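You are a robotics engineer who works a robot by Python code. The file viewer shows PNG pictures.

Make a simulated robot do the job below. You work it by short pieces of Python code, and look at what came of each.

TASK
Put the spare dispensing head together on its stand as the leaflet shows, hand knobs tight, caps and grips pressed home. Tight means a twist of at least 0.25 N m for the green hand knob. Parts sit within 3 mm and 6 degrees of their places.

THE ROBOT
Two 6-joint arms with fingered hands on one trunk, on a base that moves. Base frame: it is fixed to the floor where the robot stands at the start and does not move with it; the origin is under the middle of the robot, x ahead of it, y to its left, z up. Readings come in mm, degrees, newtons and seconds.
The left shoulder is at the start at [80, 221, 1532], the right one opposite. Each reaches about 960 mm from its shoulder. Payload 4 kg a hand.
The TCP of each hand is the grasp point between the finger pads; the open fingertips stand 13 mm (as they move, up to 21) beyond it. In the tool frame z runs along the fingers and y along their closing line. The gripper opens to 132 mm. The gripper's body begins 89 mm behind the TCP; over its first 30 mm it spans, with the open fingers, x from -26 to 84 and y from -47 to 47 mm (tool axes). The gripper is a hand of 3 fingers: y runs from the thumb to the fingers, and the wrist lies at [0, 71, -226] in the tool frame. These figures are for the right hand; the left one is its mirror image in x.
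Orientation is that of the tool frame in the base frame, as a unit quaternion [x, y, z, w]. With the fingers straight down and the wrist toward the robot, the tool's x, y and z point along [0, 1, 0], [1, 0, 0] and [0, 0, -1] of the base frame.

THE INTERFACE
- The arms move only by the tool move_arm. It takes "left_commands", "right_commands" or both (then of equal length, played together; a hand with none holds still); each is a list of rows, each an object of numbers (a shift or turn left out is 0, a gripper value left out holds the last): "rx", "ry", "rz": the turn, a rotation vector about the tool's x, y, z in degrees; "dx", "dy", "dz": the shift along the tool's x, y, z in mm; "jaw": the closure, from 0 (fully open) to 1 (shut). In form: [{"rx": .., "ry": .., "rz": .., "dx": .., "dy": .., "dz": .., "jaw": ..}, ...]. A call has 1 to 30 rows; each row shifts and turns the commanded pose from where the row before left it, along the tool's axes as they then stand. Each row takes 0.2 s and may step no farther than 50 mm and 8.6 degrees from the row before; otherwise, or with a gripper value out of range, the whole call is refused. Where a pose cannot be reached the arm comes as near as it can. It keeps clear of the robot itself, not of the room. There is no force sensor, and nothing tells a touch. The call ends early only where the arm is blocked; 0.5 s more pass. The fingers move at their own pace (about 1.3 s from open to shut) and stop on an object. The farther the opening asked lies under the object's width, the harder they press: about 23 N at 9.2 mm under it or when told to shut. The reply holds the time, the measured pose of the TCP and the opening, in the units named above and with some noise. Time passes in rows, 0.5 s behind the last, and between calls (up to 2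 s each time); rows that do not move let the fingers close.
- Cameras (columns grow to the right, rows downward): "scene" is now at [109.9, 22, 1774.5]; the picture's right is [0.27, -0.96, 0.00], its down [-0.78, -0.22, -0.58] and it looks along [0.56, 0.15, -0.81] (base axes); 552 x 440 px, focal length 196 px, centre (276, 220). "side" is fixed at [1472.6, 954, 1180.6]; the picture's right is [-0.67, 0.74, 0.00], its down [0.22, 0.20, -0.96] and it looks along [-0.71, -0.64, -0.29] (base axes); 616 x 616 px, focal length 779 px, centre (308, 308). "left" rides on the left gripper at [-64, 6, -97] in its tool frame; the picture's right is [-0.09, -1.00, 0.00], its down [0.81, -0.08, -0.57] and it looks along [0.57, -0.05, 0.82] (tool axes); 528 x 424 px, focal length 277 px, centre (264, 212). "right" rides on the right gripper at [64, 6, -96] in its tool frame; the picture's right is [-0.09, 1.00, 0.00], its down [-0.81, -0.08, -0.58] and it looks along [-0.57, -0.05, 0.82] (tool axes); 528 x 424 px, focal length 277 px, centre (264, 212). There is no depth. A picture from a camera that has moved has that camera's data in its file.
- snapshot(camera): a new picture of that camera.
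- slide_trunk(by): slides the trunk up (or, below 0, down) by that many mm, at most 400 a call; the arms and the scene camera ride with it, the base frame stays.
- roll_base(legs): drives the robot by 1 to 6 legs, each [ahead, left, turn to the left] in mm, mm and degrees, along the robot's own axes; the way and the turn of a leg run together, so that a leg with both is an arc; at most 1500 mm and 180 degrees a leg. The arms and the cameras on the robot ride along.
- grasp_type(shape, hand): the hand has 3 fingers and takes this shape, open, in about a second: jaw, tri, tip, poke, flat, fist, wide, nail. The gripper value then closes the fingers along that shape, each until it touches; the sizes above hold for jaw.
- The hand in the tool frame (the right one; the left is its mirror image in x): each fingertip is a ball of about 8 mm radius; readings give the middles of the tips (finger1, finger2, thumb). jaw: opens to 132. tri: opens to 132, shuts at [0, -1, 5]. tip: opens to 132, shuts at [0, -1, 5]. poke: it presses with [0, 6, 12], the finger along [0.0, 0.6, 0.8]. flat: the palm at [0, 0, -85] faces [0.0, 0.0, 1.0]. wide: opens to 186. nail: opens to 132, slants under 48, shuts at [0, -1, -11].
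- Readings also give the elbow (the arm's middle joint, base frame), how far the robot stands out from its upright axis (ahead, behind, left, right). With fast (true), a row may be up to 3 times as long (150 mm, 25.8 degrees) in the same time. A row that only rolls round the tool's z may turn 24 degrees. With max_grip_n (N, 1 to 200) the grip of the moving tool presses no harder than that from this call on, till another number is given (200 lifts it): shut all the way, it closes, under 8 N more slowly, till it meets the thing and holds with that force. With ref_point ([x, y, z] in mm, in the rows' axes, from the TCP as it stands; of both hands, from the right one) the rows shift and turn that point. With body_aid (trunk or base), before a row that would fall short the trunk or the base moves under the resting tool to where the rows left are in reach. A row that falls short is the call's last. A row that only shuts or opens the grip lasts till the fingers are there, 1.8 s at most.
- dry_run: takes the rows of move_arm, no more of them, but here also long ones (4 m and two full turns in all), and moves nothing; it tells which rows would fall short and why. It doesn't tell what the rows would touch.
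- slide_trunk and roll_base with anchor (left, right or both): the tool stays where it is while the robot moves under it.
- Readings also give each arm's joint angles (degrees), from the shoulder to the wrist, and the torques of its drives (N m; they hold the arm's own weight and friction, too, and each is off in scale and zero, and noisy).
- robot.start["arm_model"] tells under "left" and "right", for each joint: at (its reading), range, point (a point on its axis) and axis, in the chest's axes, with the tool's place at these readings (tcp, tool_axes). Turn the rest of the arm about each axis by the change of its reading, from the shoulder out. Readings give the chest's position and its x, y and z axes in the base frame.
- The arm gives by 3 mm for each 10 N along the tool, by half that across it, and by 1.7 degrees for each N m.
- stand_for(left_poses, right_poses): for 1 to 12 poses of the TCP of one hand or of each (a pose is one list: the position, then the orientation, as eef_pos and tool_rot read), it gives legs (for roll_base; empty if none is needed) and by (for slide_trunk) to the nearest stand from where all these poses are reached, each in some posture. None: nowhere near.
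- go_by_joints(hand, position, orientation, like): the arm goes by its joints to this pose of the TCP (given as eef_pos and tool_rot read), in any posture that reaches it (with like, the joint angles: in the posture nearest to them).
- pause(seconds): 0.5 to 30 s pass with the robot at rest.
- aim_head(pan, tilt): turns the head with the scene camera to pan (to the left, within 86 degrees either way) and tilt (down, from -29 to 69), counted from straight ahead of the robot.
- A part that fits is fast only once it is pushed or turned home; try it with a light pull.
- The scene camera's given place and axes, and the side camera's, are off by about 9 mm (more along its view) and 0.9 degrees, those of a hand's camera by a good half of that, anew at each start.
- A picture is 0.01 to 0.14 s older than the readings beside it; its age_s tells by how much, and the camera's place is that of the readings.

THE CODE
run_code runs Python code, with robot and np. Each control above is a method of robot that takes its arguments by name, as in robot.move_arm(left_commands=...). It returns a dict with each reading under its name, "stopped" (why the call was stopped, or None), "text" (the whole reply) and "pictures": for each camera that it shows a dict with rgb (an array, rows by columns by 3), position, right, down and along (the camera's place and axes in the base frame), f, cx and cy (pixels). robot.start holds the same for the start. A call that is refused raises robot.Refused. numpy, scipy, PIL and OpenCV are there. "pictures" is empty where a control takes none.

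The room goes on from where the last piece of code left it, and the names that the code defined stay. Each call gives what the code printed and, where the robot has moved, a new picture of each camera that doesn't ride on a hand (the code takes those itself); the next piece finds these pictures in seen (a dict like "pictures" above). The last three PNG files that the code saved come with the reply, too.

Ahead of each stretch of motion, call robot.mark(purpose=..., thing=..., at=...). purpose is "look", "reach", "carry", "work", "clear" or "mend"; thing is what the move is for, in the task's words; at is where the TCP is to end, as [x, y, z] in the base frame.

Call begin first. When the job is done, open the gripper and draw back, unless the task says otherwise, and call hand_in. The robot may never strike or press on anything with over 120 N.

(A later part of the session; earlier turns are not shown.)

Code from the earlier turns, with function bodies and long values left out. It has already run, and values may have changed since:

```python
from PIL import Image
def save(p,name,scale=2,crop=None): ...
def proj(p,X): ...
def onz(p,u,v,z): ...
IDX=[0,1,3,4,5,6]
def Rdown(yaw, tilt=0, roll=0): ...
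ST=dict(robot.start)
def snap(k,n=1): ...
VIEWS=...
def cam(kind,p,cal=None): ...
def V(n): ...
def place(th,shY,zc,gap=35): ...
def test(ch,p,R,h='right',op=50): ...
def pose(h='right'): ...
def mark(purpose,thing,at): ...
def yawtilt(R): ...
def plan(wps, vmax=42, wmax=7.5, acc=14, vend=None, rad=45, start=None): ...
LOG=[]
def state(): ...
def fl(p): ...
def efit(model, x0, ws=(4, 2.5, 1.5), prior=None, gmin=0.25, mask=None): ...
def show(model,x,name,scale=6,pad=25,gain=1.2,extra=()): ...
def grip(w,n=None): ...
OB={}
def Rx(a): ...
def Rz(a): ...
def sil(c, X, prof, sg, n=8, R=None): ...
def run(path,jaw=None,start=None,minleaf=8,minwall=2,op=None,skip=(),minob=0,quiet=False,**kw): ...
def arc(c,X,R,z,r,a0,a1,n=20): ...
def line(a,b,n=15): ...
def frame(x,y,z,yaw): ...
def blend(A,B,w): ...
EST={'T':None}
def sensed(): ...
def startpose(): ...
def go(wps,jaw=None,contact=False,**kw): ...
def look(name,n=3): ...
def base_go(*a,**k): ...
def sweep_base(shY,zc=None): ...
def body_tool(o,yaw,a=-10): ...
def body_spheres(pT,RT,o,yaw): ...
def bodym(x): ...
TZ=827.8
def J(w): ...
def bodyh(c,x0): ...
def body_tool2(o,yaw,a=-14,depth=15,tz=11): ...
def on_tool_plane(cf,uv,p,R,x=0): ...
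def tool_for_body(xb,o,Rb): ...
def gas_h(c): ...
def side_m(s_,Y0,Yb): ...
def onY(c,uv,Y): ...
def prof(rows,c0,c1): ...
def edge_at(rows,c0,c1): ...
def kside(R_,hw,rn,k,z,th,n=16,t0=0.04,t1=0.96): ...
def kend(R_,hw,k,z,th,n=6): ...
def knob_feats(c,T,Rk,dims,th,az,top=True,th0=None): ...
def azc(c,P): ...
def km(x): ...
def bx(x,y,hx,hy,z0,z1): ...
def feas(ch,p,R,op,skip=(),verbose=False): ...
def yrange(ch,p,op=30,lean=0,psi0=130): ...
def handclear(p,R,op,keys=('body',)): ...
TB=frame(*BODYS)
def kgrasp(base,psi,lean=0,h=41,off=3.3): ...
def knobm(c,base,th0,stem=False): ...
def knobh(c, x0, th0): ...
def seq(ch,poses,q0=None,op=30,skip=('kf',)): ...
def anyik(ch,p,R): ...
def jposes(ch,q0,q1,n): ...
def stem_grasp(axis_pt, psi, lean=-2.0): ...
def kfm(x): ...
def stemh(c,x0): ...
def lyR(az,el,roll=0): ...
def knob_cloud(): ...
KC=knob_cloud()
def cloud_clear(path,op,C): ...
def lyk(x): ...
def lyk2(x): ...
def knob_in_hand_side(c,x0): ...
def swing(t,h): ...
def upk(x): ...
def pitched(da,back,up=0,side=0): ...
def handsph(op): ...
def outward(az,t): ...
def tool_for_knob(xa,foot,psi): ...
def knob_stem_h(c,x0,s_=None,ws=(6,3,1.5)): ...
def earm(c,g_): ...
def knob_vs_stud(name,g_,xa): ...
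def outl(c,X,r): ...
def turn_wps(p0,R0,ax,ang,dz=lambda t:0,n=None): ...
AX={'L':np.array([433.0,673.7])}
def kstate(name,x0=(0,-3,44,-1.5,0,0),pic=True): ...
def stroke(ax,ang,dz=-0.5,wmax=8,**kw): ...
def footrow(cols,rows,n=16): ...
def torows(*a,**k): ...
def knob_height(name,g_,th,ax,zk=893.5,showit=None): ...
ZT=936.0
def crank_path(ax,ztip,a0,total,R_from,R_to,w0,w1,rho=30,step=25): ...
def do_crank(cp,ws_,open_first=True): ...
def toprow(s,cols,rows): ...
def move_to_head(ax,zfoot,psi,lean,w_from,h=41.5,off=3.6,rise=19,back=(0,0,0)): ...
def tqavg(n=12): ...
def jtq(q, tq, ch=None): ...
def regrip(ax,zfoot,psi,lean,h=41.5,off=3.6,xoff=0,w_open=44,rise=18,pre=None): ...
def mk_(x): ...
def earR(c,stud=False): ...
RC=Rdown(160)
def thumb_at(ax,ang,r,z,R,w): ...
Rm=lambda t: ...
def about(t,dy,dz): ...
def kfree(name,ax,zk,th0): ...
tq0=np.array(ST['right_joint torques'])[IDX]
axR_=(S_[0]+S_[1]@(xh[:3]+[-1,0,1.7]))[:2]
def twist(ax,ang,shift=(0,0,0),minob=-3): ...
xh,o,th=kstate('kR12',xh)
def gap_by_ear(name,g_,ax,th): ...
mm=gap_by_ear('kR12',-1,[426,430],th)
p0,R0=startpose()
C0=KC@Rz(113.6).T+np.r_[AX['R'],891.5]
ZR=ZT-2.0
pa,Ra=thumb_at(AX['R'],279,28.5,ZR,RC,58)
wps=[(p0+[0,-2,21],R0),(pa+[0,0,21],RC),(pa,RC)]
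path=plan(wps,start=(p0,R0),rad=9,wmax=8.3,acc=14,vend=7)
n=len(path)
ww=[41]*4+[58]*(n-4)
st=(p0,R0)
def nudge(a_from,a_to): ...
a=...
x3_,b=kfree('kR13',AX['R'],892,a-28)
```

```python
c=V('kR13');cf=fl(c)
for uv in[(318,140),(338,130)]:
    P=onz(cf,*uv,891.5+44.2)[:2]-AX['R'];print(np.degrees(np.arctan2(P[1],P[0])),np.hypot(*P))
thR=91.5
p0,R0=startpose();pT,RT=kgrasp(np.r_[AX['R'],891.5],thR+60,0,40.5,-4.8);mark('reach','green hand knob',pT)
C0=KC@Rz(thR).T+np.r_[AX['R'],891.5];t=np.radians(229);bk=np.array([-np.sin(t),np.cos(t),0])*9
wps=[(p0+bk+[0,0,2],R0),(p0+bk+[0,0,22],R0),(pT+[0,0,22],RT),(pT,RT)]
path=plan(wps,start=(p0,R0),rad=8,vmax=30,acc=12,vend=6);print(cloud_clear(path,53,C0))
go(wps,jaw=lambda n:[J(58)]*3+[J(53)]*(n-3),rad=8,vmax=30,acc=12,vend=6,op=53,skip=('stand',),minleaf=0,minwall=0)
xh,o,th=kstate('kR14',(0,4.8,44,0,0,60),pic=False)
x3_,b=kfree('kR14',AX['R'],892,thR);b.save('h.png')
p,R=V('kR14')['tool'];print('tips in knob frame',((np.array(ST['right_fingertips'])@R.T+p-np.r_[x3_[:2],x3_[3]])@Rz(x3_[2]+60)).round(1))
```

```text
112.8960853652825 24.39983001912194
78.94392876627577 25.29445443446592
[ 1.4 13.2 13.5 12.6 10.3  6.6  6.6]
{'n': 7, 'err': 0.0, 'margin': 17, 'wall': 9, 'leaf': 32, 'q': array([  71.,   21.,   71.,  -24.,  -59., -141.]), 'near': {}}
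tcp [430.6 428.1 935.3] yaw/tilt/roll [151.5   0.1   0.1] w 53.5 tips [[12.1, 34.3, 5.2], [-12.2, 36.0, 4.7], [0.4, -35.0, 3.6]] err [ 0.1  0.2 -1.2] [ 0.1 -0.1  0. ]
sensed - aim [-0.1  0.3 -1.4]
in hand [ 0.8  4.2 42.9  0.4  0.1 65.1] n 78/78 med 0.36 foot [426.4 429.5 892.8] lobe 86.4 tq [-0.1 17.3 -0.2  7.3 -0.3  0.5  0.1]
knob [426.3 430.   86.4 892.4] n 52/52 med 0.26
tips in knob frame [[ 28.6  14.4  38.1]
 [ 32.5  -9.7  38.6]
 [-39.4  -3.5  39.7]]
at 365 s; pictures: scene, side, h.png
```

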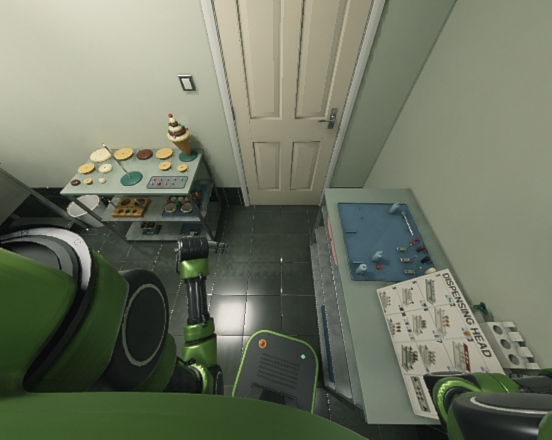

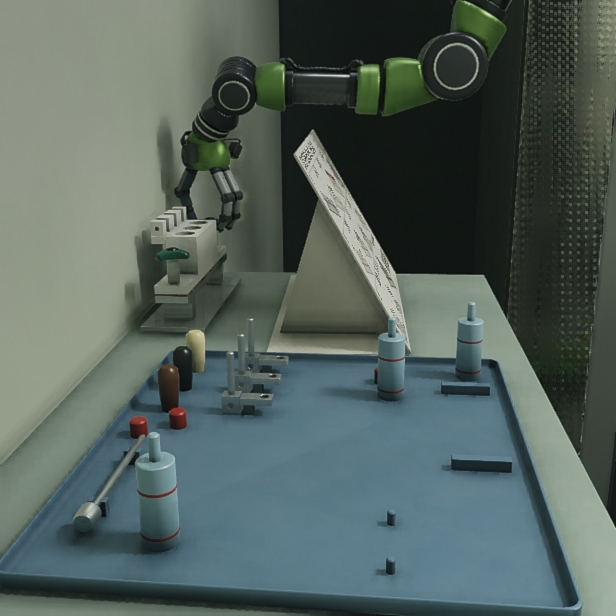

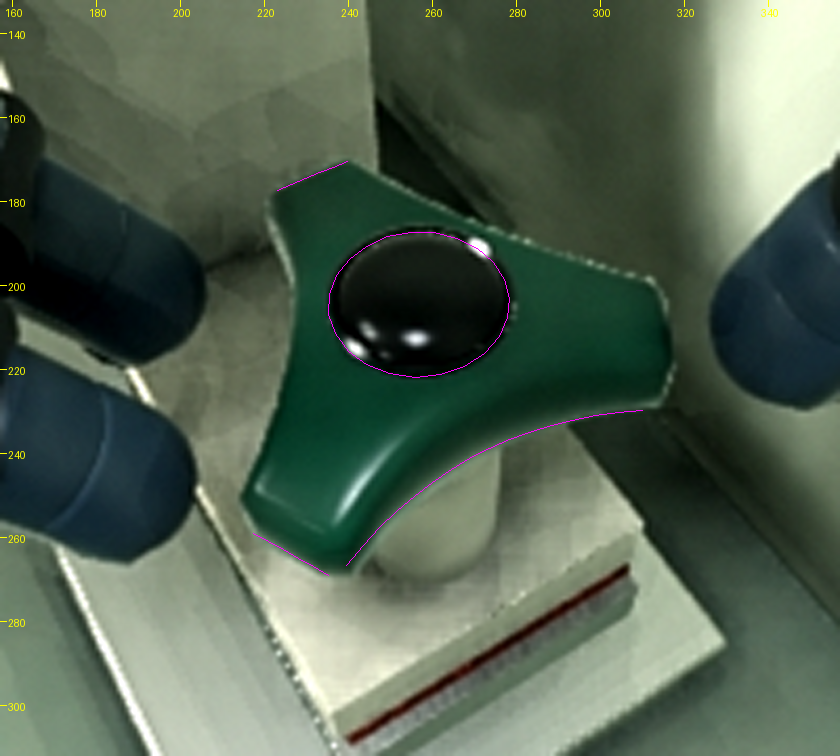

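```python
grip(0,25)
S_=sensed();p0,R0=startpose();print('after grip: sensed-aim',S_[0]-p0,yawtilt(S_[1])[0]-yawtilt(R0)[0])
tq0=np.array(ST['right_joint torques'])[IDX];print(tq0)
xh,o,th=kstate('kR15',xh,pic=False)
axR_=(S_[0]+S_[1]@(xh[:3]+[-0.7,0,1.2]))[:2];print(axR_)
twist(axR_,-24)
xh,o,th=kstate('kR16',xh)
```

```text
grip: tcp [430.8 427.9 934.8] yaw/tilt/roll [151.4   0.1   0.1] w 37.7 tips [[12.1, 27.2, 4.9], [-12.4, 25.1, 4.9], [0.0, -26.9, 3.1]] None
after grip: sensed-aim [ 0.2 -0.1 -1. ] -0.06716072993512512
[ 0.1 17.4  7.4 -0.1  0.3  0.1]
in hand [ 0.7  4.4 42.9  0.4  0.4 65.5] n 78/78 med 0.36 foot [426.3 429.6 892.8] lobe 86.0 tq [ 0.1 17.4 -0.2  7.4 -0.1  0.3  0.1]
[426.8 430.1]
tcp [429.  425.6 936.1] yaw/tilt/roll [128.   -0.    0.3] w 38.0 tips [[12.1, 27.2, 4.9], [-12.4, 25.1, 4.9], [0.0, -26.9, 3.1]] err [-0.3 -1.2  0.4] [0.3 0.1 0.4]
sensed - aim [ 0.2 -0.5  0. ]
yaw lag 0.49 (reading 0.45) tq [-1.2  2.5  0.5 -0.1 -0.1  0.3]
in hand [ 1.   4.6 42.9  0.7  0.8 63.6] n 78/78 med 0.37 foot [425.8 429.9 892.8] lobe 63.9 tq [-1.2 19.8 -0.1  8.  -0.3  0.2  0.4]
at 368 s; pictures: scene, side, h.png
```

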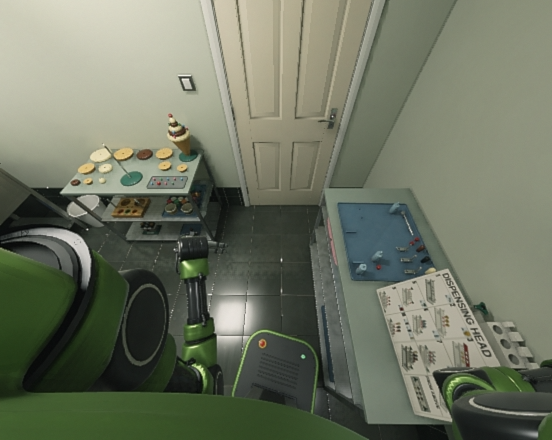

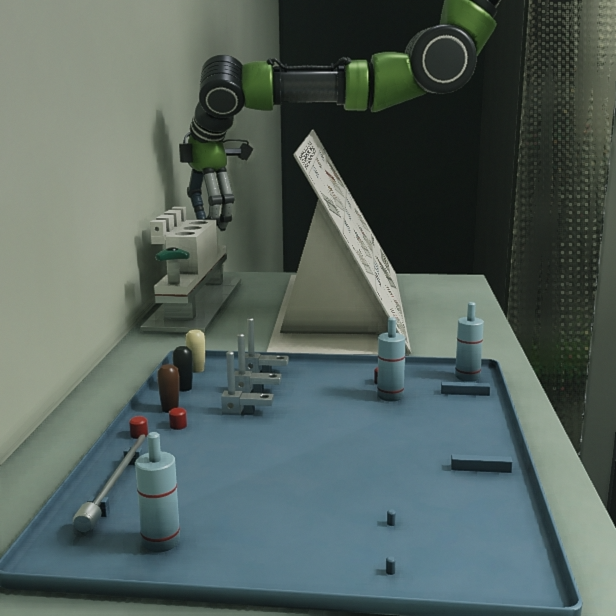

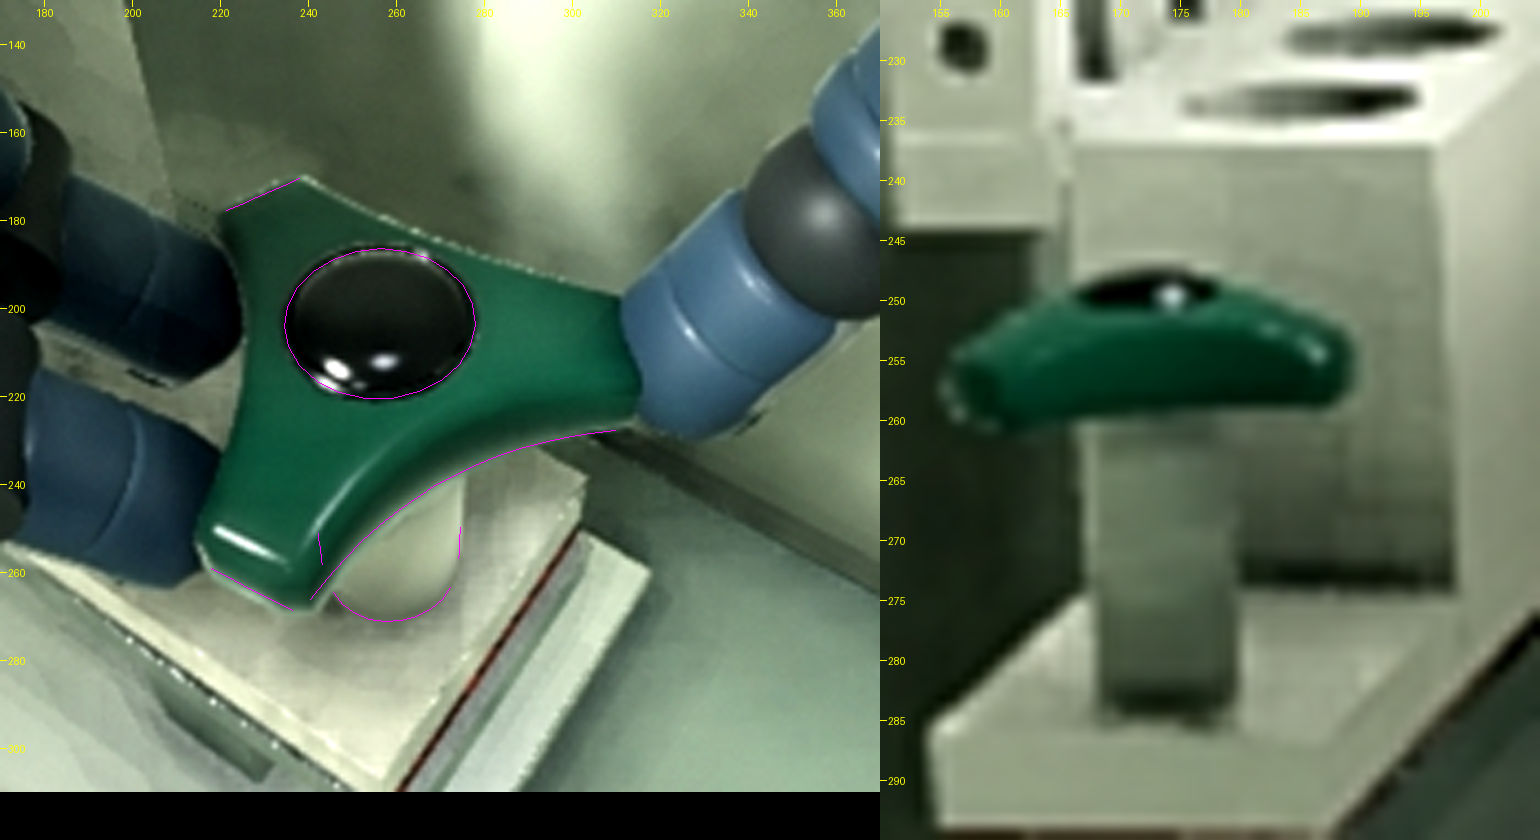

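```python
twist(axR_,-18)
xh,o,th=kstate('kR17',xh)
```

```text
tcp [429.  425.5 935.5] yaw/tilt/roll [110.3  -0.1   0.2] w 37.3 tips [[12.1, 27.2, 4.9], [-12.4, 25.1, 4.9], [0.0, -26.9, 3.1]] err [ 0.8 -0.7 -0.2] [0.2 0.2 0.8]
sensed - aim [ 0.5  0.1 -0.2]
yaw lag 0.84 (reading 0.79) tq [ 0.9  4.2  1.6 -0.7 -0.2  0.3]
in hand [ 1.3  4.5 42.4  1.   1.  61.6] n 78/78 med 0.25 foot [425.4 430.  893.3] lobe 48.0 tq [ 1.  21.6 -0.1  9.1 -0.9  0.2  0.3]
at 371 s; pictures: scene, side, h.png
```

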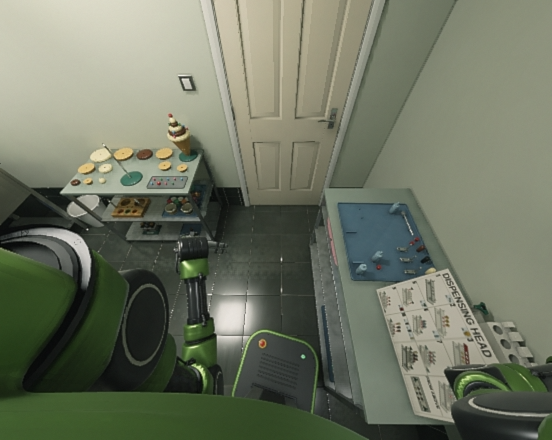

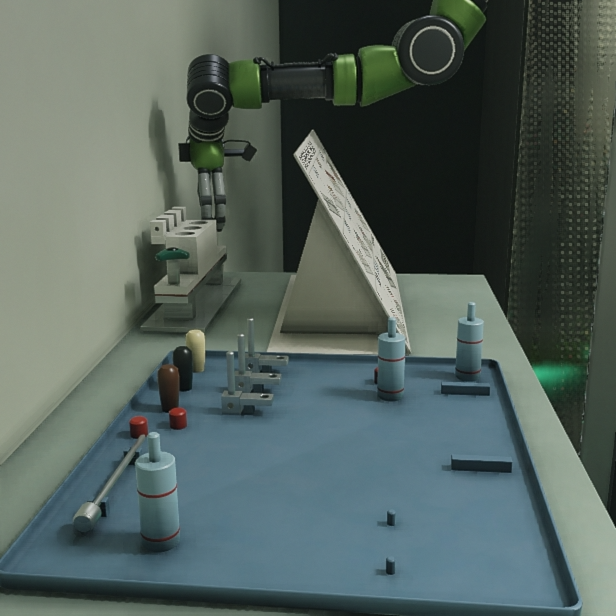

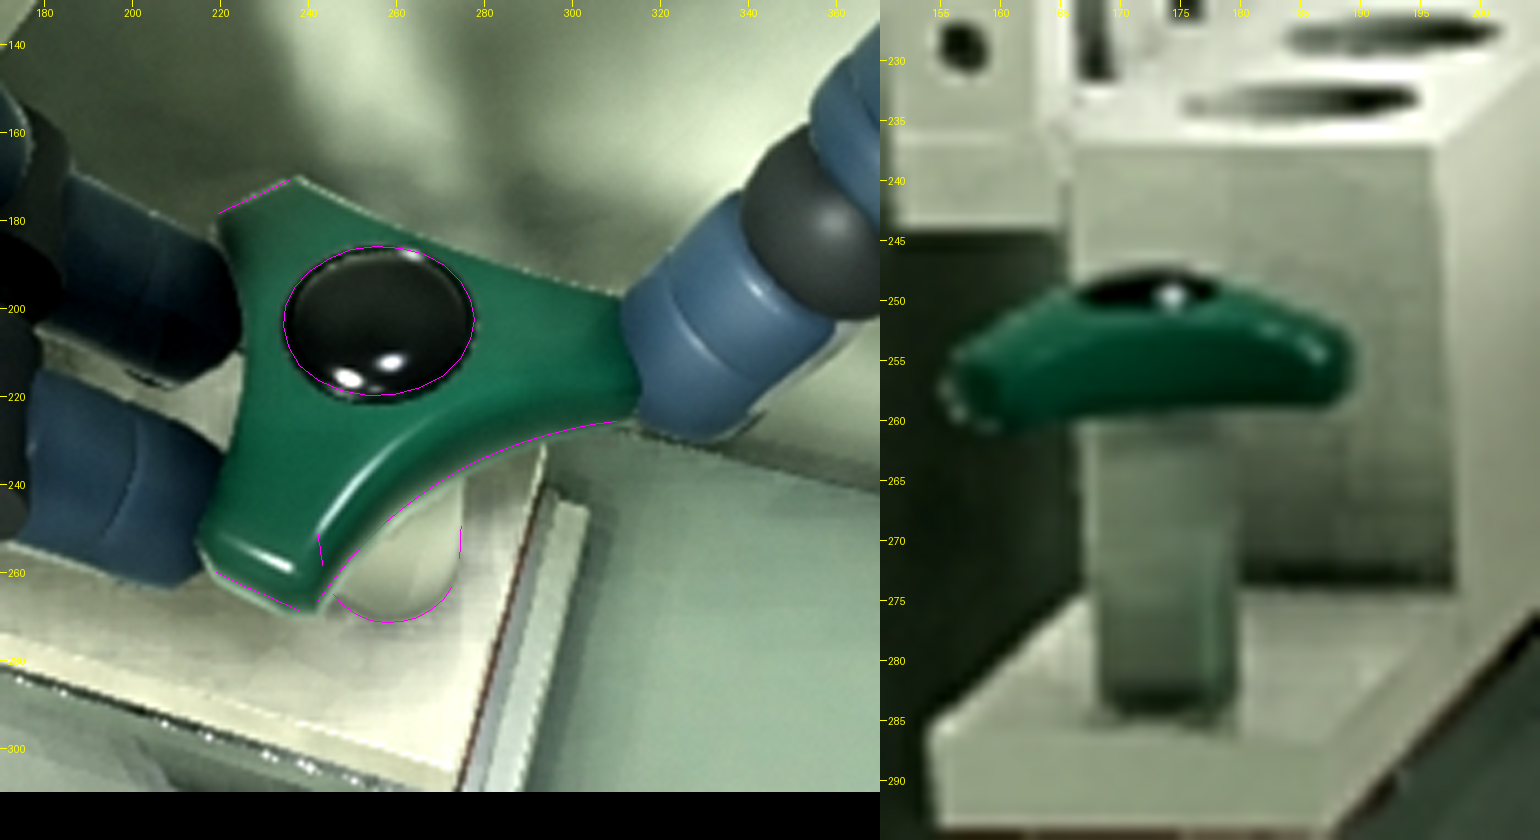

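```python
best=[]
for k in VIEWS:
    try:cc=V(k)
    except Exception:continue
    P=np.array([[170,560,960.]]);d=((P-cc['position'])@cc['along'])[0];uv=proj(cc,P)[0]
    if d>0 and 0<uv[0]<cc['rgb'].shape[1] and 0<uv[1]<cc['rgb'].shape[0] and cc['position'][0]<150:print(k,VIEWS[k][0],round(d),uv.round(),cc['position'].round())
import os;print([f for f in os.listdir('.') if f.endswith('.png')],os.getcwd())
```

```text
Al left 275 [ 79. 172.] [-113.  475. 1115.]
Br right 546 [311. 262.] [-121.  103. 1112.]
Cl left 333 [ 89. 201.] [-135.  756. 1116.]
Dr right 294 [291. 189.] [ -83.  547. 1113.]
['a.png', 'c.png', 's.png', 'h.png', 'sc.png', 'k.png', 'b.png'] /workdir/runs/start0
at 371 s; pictures: none, as the robot has not moved
```

```python
cc=fl(V('Dr'));save(cc,'a.png',2.6)
```

```text
at 371 s; pictures: a.png
```

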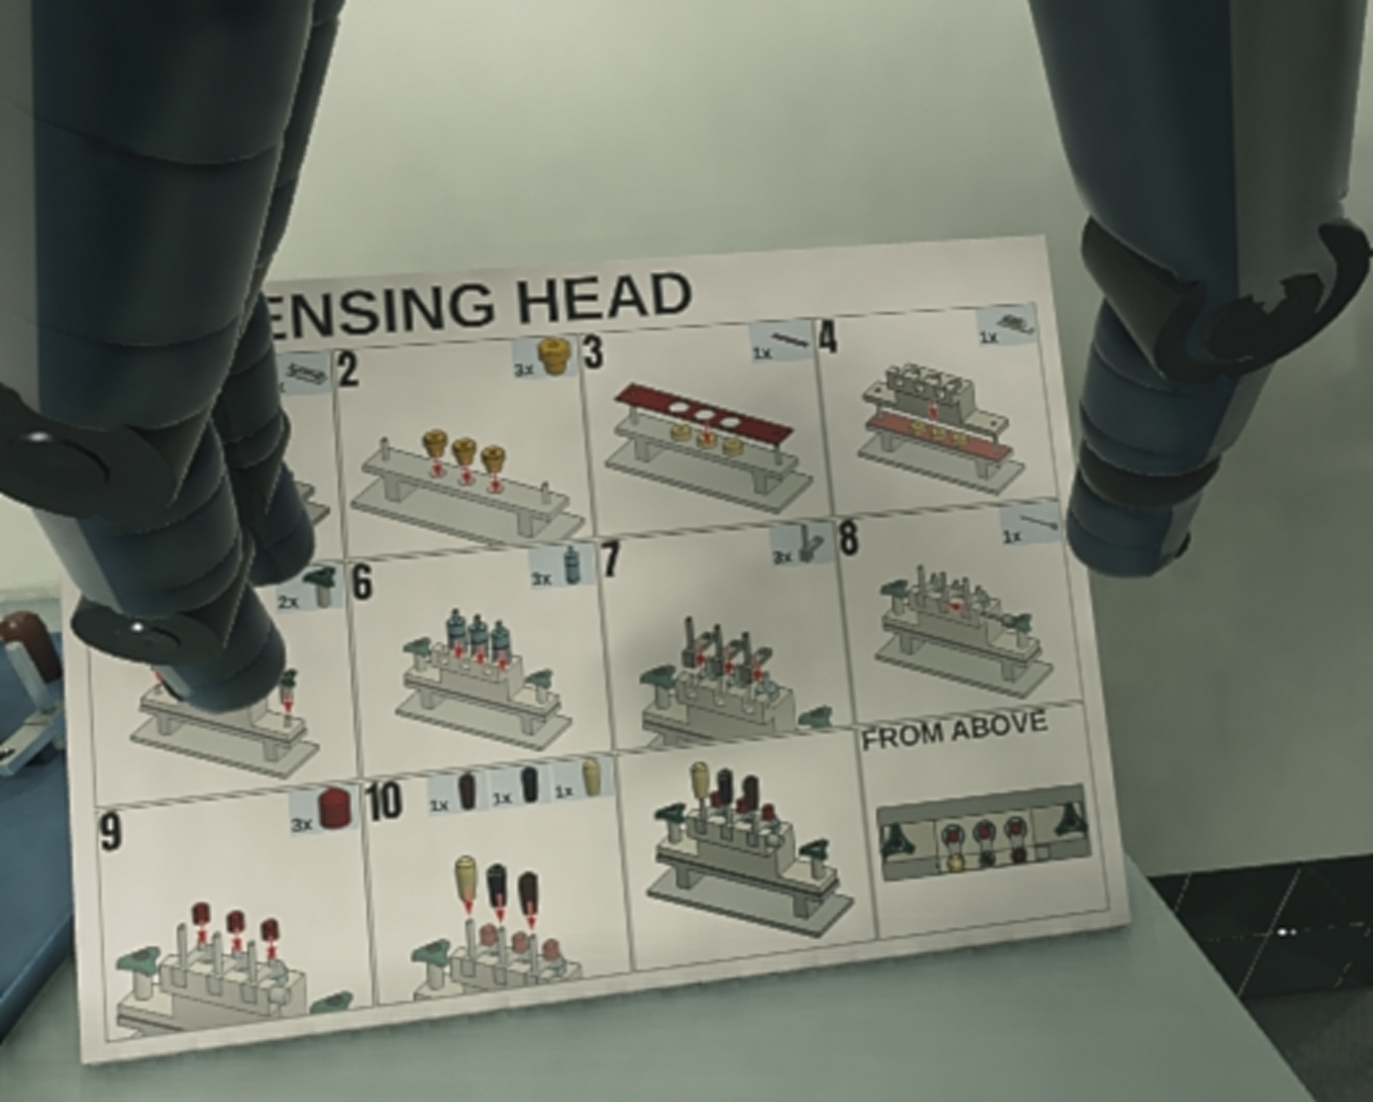

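```python
OB['kR']=[('c',426.3,430.2,26,925,943),('c',426.3,430.2,9,890,943)]
OB['body']=[bx(0,0,24,68,0,68),bx(0,0,24,138,0,12),bx(35,0,11,68,56,68)]+[bx(35,y,11,h_,68,90) for y,h_ in((-60.1,7.9),(-22,13.8),(22,13.8),(60.1,7.9))]
BORE={k:TB((0,y,68)) for k,y in(('R',-44),('M',0),('L',44))};print(BORE)
def vgrasp(axis_pt,psi,off=2.2,lean=-2.0):
    R=Rdown(psi)@Rx(lean);return np.array(axis_pt,float)-R@np.array([0,off,4.6]),R
OB['tmp']=[('c',*BORE['R'][:2],15,900,959.5),('c',*BORE['R'][:2],3.5,900,981)]
for ps in(105,112,118,124,130):
    print(ps,[[round(handclear(*vgrasp(np.r_[BORE['M'][:2],z],ps),op,('body','tmp'))[0],1) for op in(25,31)] for z in(958,962,966,970)])
OB.pop('tmp')
def mg(ch,p,R,op=30):
    t=test(ch,p,R,op=op);return '  x  ' if t is None else '%2d/%2d'%(t[1],min(99,t[2][1]))
PIS={'p1':np.array([313,1222.5]),'p2':np.array([125.3,922.5]),'p3':np.array([31.1,858.8])}
for shY in(700,760,820):
    for zc in(1450,1490,1527):
        ch=place(75,shY,zc,42)
        print(shY,zc,'pick',[mg(ch,*vgrasp(np.r_[PIS[k],891],ps)) for k,ps in(('p1',200),('p2',150),('p3',150))],'put',[mg(ch,*vgrasp(np.r_[BORE[k][:2],z],118)) for k in'RL' for z in(965,1030)],'lev',[mg(ch,np.array([265,y,z]),Rdown(88)) for y,z in((857,850),(977,850),(977,890))],[mg(ch,np.r_[BORE[k][:2],z],Rdown(88.5)) for k in'RL' for z in(972,1005)])
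```

```text
{'R': array([429. , 508.4, 946.5]), 'M': array([430.2, 552.4, 946.5]), 'L': array([431.4, 596.4, 946.5])}
105 [[np.float64(-2.6), np.float64(-3.4)], [np.float64(-0.6), np.float64(-3.0)], [np.float64(0.2), np.float64(-0.6)], [np.float64(1.1), np.float64(0.6)]]
112 [[np.float64(-1.1), np.float64(-1.8)], [np.float64(1.1), np.float64(-0.8)], [np.float64(2.8), np.float64(1.1)], [np.float64(5.1), np.float64(4.0)]]
118 [[np.float64(-2.2), np.float64(-2.8)], [np.float64(0.0), np.float64(-1.3)], [np.float64(1.3), np.float64(0.2)], [np.float64(3.7), np.float64(2.5)]]
124 [[np.float64(-4.3), np.float64(-4.5)], [np.float64(-2.6), np.float64(-4.2)], [np.float64(-0.9), np.float64(-2.0)], [np.float64(1.9), np.float64(0.2)]]
130 [[np.float64(-5.2), np.float64(-7.0)], [np.float64(-5.0), np.float64(-6.7)], [np.float64(-2.7), np.float64(-3.5)], [np.float64(0.1), np.float64(-1.9)]]
700 1450 pick ['22/99', '19/99', '17/70'] put ['17/21', '17/46', '26/18', '22/42'] lev [' 2/10', ' 1/99', '  x  '] ['19/24', '18/34', '15/20', '11/31']
700 1490 pick ['  x  ', '24/99', '22/70'] put ['17/42', '17/69', '26/39', '26/65'] lev [' 8/10', ' 7/99', ' 1/99'] ['19/45', '19/58', '20/41', '16/55']
700 1527 pick ['  x  ', '29/99', '27/70'] put ['17/62', '17/88', '26/59', '26/85'] lev ['14/10', '15/99', ' 7/99'] ['19/68', '19/81', '25/63', '20/77']
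760 1450 pick ['26/99', '24/99', '16/70'] put ['11/25', '11/50', '20/19', '20/44'] lev [' 5/10', ' 0/99', '  x  '] ['14/29', '14/40', '19/22', '16/32']
760 1490 pick ['30/99', '29/99', '23/70'] put ['11/46', '11/73', '20/40', '20/67'] lev ['11/10', ' 7/99', ' 0/99'] ['14/52', '14/64', '22/44', '20/56']
760 1527 pick ['23/99', '34/99', '29/70'] put ['11/68', '11/94', '20/60', '20/87'] lev ['16/10', '13/99', ' 6/99'] ['14/76', '14/88', '22/66', '22/79']
820 1450 pick ['20/99', '24/99', '13/70'] put [' 6/33', ' 6/58', '14/22', '14/47'] lev [' 9/10', ' 2/99', '  x  '] [' 8/38', ' 8/49', '16/26', '16/36']
820 1490 pick ['22/99', '30/99', '20/70'] put [' 6/55', ' 6/81', '14/43', '14/70'] lev ['15/10', ' 8/99', ' 2/99'] [' 8/65', ' 8/75', '16/49', '16/61']
820 1527 pick ['25/99', '36/99', '27/70'] put [' 6/78', ' 6/99', '14/64', '14/91'] lev ['20/10', '14/99', ' 7/99'] [' 8/88', ' 8/90', '16/72', '16/84']
at 371 s; pictures: none, as the robot has not moved
```

```python
p0,R0=startpose();mark('clear','green hand knob',p0+[-10,0,66])
grip(45);EST['T']=None;p0,R0=startpose();print(yawtilt(R0))
go([(p0+[0,-1,22],R0),(p0+[-10,0,66],Rz(10)@R0)],rad=12,op=45,skip=('stand','kR'),minob=-1)
sw=sweep_base(772);print(sw);assert sw.min()>10
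pP,RP=vgrasp(np.r_[PIS['p3'],891],150);mark('reach','blue piston',pP)
base_go(772)
wps=[((330,900,1000),Rdown(132)),((120,880,975),Rdown(146)),(pP+[0,0,52],RP)]
go(wps,rad=70,jaw=J(42),op=45)
c=look('p3h',4);s_=cam('side',snap('side',6))
def pism(cams,dims=None):
    def m(x):
        o=np.array([x[0],x[1],TZ]);r,H,rs,Hs=x[2:6];M=[]
        for k in cams:
            M+=[(k,sil(k,o,((6,r),(H-4,r)),sg)) for sg in(-1,1)]+[(k,sil(k,o,((H+4,rs),(Hs-3,rs)),sg)) for sg in(-1,1)]+[(k,arc(k,o,np.eye(3),H,r-0.5,110,160,6)),(k,arc(k,o,np.eye(3),H,r-0.5,200,250,6)),(k,arc(k,o,np.eye(3),Hs,rs-0.5,120,240,8))]
        return M
    return m
m=pism([c,s_]);x=efit(m,[*PIS['p3'],14.8,70.7,3.6,92],ws=(4,2.5,1.5),gmin=0.1);print(x,efit.info);show(m,x,'h.png',scale=5,pad=25)
```

```text
grip: tcp [427.9 425.4 935.6] yaw/tilt/roll [109.9  -0.3  -0. ] w 43.6 tips [[11.9, 28.9, 5.6], [-12.3, 29.7, 5.8], [1.1, -31.1, 4.5]] None
(np.float64(109.91792932904951), np.float64(-0.1820937150298354), np.float64(0.011684010277946926))
{'n': 4, 'err': 0.0, 'margin': 30, 'wall': 27, 'leaf': 51, 'q': array([  68.,   24.,   78.,  -36.,  -85., -115.]), 'near': {'body': 6.2}}
tcp [ 418.2  425.5 1000.4] yaw/tilt/roll [119.6   0.    0. ] w 43.9 tips [[11.9, 28.9, 5.6], [-12.3, 29.7, 5.8], [1.1, -31.1, 4.5]] err [-0.2 -0.1 -1.6] [ 0.  -0.2 -0.3]
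sensed - aim [-0.7 -0.9 -1. ]
[38.7 70.  25. ]
base [-369.8  750.3   74.6] None tcp [ 424.3  760.2 1002. ] yaw/tilt/roll [119.4   0.1   0.2] w 43.9 tips [[11.9, 28.9, 5.6], [-12.3, 29.7, 5.8], [1.1, -31.1, 4.5]]
{'n': 14, 'err': 0.0, 'margin': 20, 'wall': 44, 'leaf': 43, 'q': array([  27.,  -34.,  127.,  -37.,  -85., -102.]), 'near': {}}
tcp [ 96.6 875.8 966.7] yaw/tilt/roll [147.4  -0.6  -0.1] w 41.5 tips [[11.9, 28.3, 6.0], [-11.6, 29.0, 6.2], [-0.6, -30.1, 3.9]] err [63.4 18.2 19.2] [-1.2 -1.1 -2.6]
sensed - aim [63.2 18.5 19.2]
[ 30.9 859.6  14.6  72.1   4.5  93.2] n 91/104 med 0.21
at 380 s; pictures: scene, side, h.png
```

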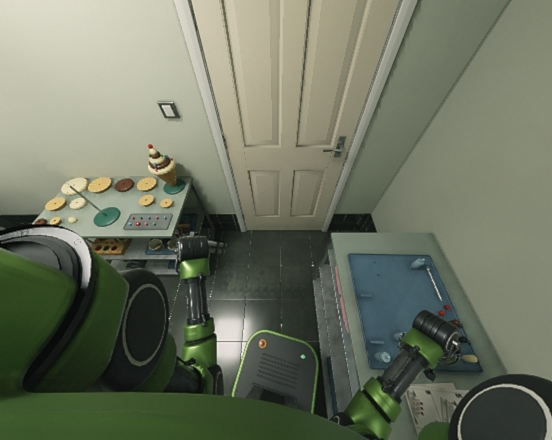

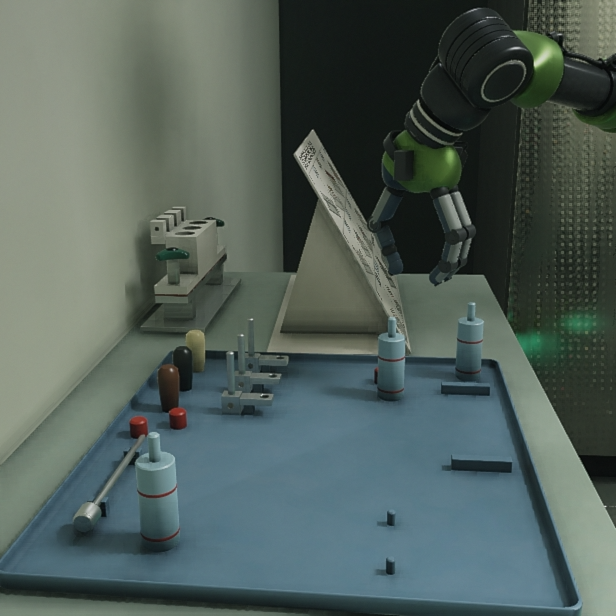

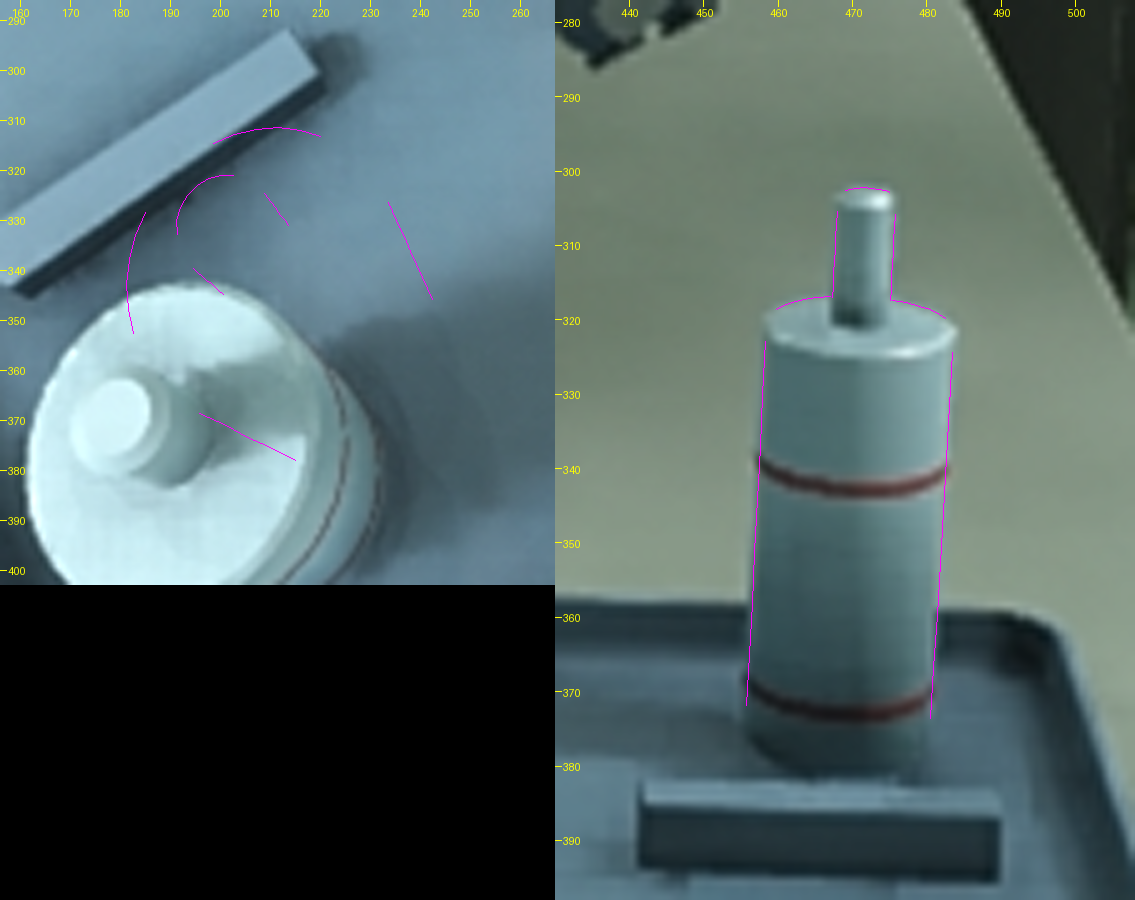

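```python
EST['T']=None;print(LOG[-1][:500]);print(ST['right_joint angles'],ST['right_elbow'])
def dry(wps,**kw):
    st=startpose();path=plan([(np.array(p,float),R) for p,R in wps],start=st,vmax=60,acc=60,wmax=8.4,**kw)
    r=robot.dry_run(right_commands=torows(*st,path)[:30]);return r['text']
for ps in(150,120,95,180):
    pp,RR=vgrasp(np.r_[PIS['p3'],891],ps);print(ps,dry([(pp+[0,0,50],RR),(pp,RR)])[:600]);print()
```

```text
time: 380.3
left_eef_pos: [585.3, 1266.1, 1057.4]
left_tool_rot: [0.952, 0.187, 0.237, -0.046]
left_width: 131.9
left_shape: jaw
left_fingertips: [[-10.8, 73.7, 5.1], [12.1, 73.4, 5.2], [-0.6, -75.4, 4.2]]
left_joint angles: [24.9, -20.4, 0.0, 132.9, -26.7, -72.9, -106.1]
left_joint torques: [-0.34, 2.59, -0.61, 7.81, -0.25, 0.53, 0.03]
left_elbow: [287.4, 917.8, 1162.6]
right_eef_pos: [750.4, 461.8, 966.7]
right_tool_rot: [-0.046, 0.999, 0.004, -0.004]
right_width: 41.5
right_shape: jaw
right_f
[35.1, -23.8, 0.0, 124.3, -37.5, -87.4, -110.5] [409.8, 604.9, 1165.1]
150 right hand would fall short: row 1, 2, 3 (row 1: the arm would meet the robot's body; short by 36.0 mm and 2.0 degrees; no clear posture reaches the last pose from here; it does with the base -71.0 mm ahead and 71.0 to the left; it does with the tool turned by [-15.0, -2.0, 0.0] degrees about the base axes; with body_aid the robot looks for a place from which the rows are in reach)
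right fingertips at the last pose, as now bent (base frame): [[681.0, 530.0, 889.0], [705.0, 533.0, 889.0], [701.0, 473.0, 889.0]]

120 right hand would fall short: row 1, 2, 3, 4, 5 (row 1: the arm would meet the robot's body; short by 13.0 mm and 5.0 degrees; no clear posture reaches the last pose from here; it does with the base 0.0 mm ahead and 100.0 to the left; it does with the tool turned by [-14.0, 6.0, 0.0] degrees about the base axes; with body_aid the robot looks for a place from which the rows are in reach)
right fingertips at the last pose, as now bent (base frame): [[695.0, 534.0, 890.0], [718.0, 525.0, 890.0], [684.0, 475.0, 889.0]]

95 right hand would fall short: row 2, 3, 4, 5, 6, 7, 8 (row 2: the arm would meet the robot's body; short by 3.0 mm and 2.0 degrees; the last pose is in reach with the trunk moved by 50.0 mm; with body_aid the robot looks for a place from which the rows are in reach)
right fingertips at the last pose, as now bent (base frame): [[708.0, 532.0, 889.0], [724.0, 514.0, 889.0], [672.0, 483.0, 889.0]]

180 right hand would fall short: row 1, 2, 3, 4, 5 (row 1: the arm would meet the robot's body; short by 15.0 mm and 7.0 degrees; no clear posture reaches the last pose from here; it does with the base 100.0 mm ahead and 0.0 to the left; it does with the tool turned by [-12.0, -9.0, 0.0] degrees about the base axes; with body_aid the robot looks for a place from which the rows are in reach)
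right fingertips at the last pose, as now bent (base frame): [[670.0, 519.0, 889.0], [689.0, 533.0, 889.0], [716.0, 479.0, 889.0]]
at 380 s; pictures: scene, side
```

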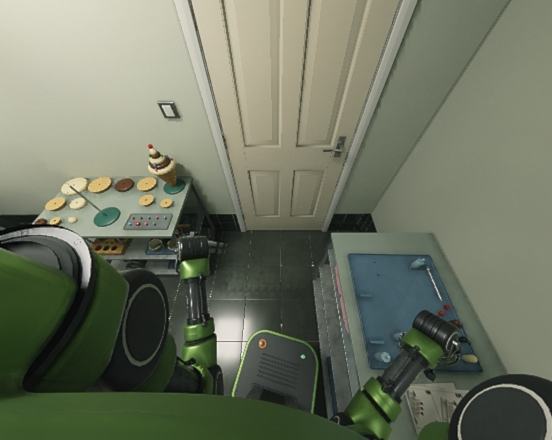

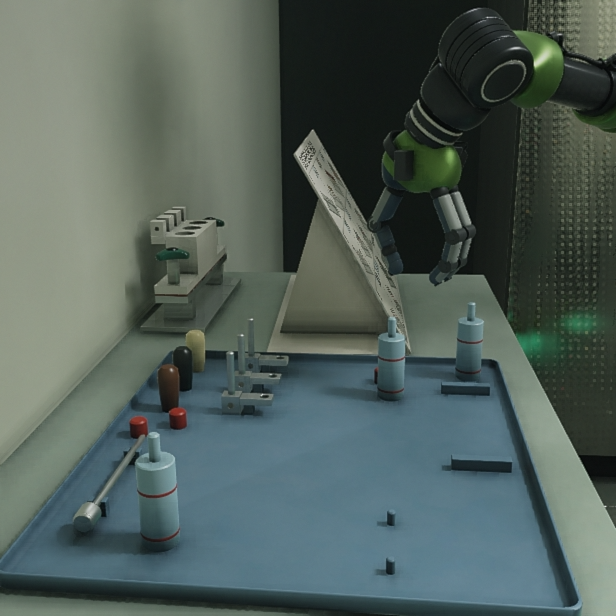

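```python
print(list(OB.keys()))
print(PIS, BORE)
print(state())
```

```text
['p1', 'p2', 'p3', 'c1', 'c2', 'c3', 'gBr', 'gBk', 'gCr', 'l1', 'l2', 'l3', 'body', 'pin', 'rails', 'stand', 'rim', 'peg1', 'kL', 'peg2', 'kR']
{'p1': array([ 313. , 1222.5]), 'p2': array([125.3, 922.5]), 'p3': array([ 31.1, 858.8])} {'R': array([429. , 508.4, 946.5]), 'M': array([430.2, 552.4, 946.5]), 'L': array([431.4, 596.4, 946.5])}
tcp [ 96.6 875.8 966.7] yaw/tilt/roll [147.4  -0.6  -0.1] w 41.5 tips [[11.9, 28.3, 6.0], [-11.6, 29.0, 6.2], [-0.6, -30.1, 3.9]]
at 380 s; pictures: none, as the robot has not moved
```

```python
for k,v in OB.items(): print(k, type(v), np.shape(v) if not isinstance(v,(list,tuple)) else len(v))
```

```text
p1 <class 'list'> 2
p2 <class 'list'> 2
p3 <class 'list'> 2
c1 <class 'list'> 1
c2 <class 'list'> 1
c3 <class 'list'> 1
gBr <class 'list'> 1
gBk <class 'list'> 1
gCr <class 'list'> 1
l1 <class 'list'> 2
l2 <class 'list'> 2
l3 <class 'list'> 2
body <class 'list'> 7
pin <class 'list'> 4
rails <class 'list'> 2
stand <class 'list'> 3
rim <class 'list'> 4
peg1 <class 'list'> 1
kL <class 'list'> 2
peg2 <class 'list'> 1
kR <class 'list'> 2
at 380 s; pictures: none, as the robot has not moved
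```

```python
for n,nm in (('scene','a.png'),('side','b.png'),('right','c.png')):
    p_=robot.snapshot(camera=n)['pictures'][n]
    im=Image.fromarray(p_['rgb']); im=im.resize((im.width*2,im.height*2),Image.LANCZOS); im.save(nm)
```

```text
at 380 s; pictures: a.png, b.png, c.png
```

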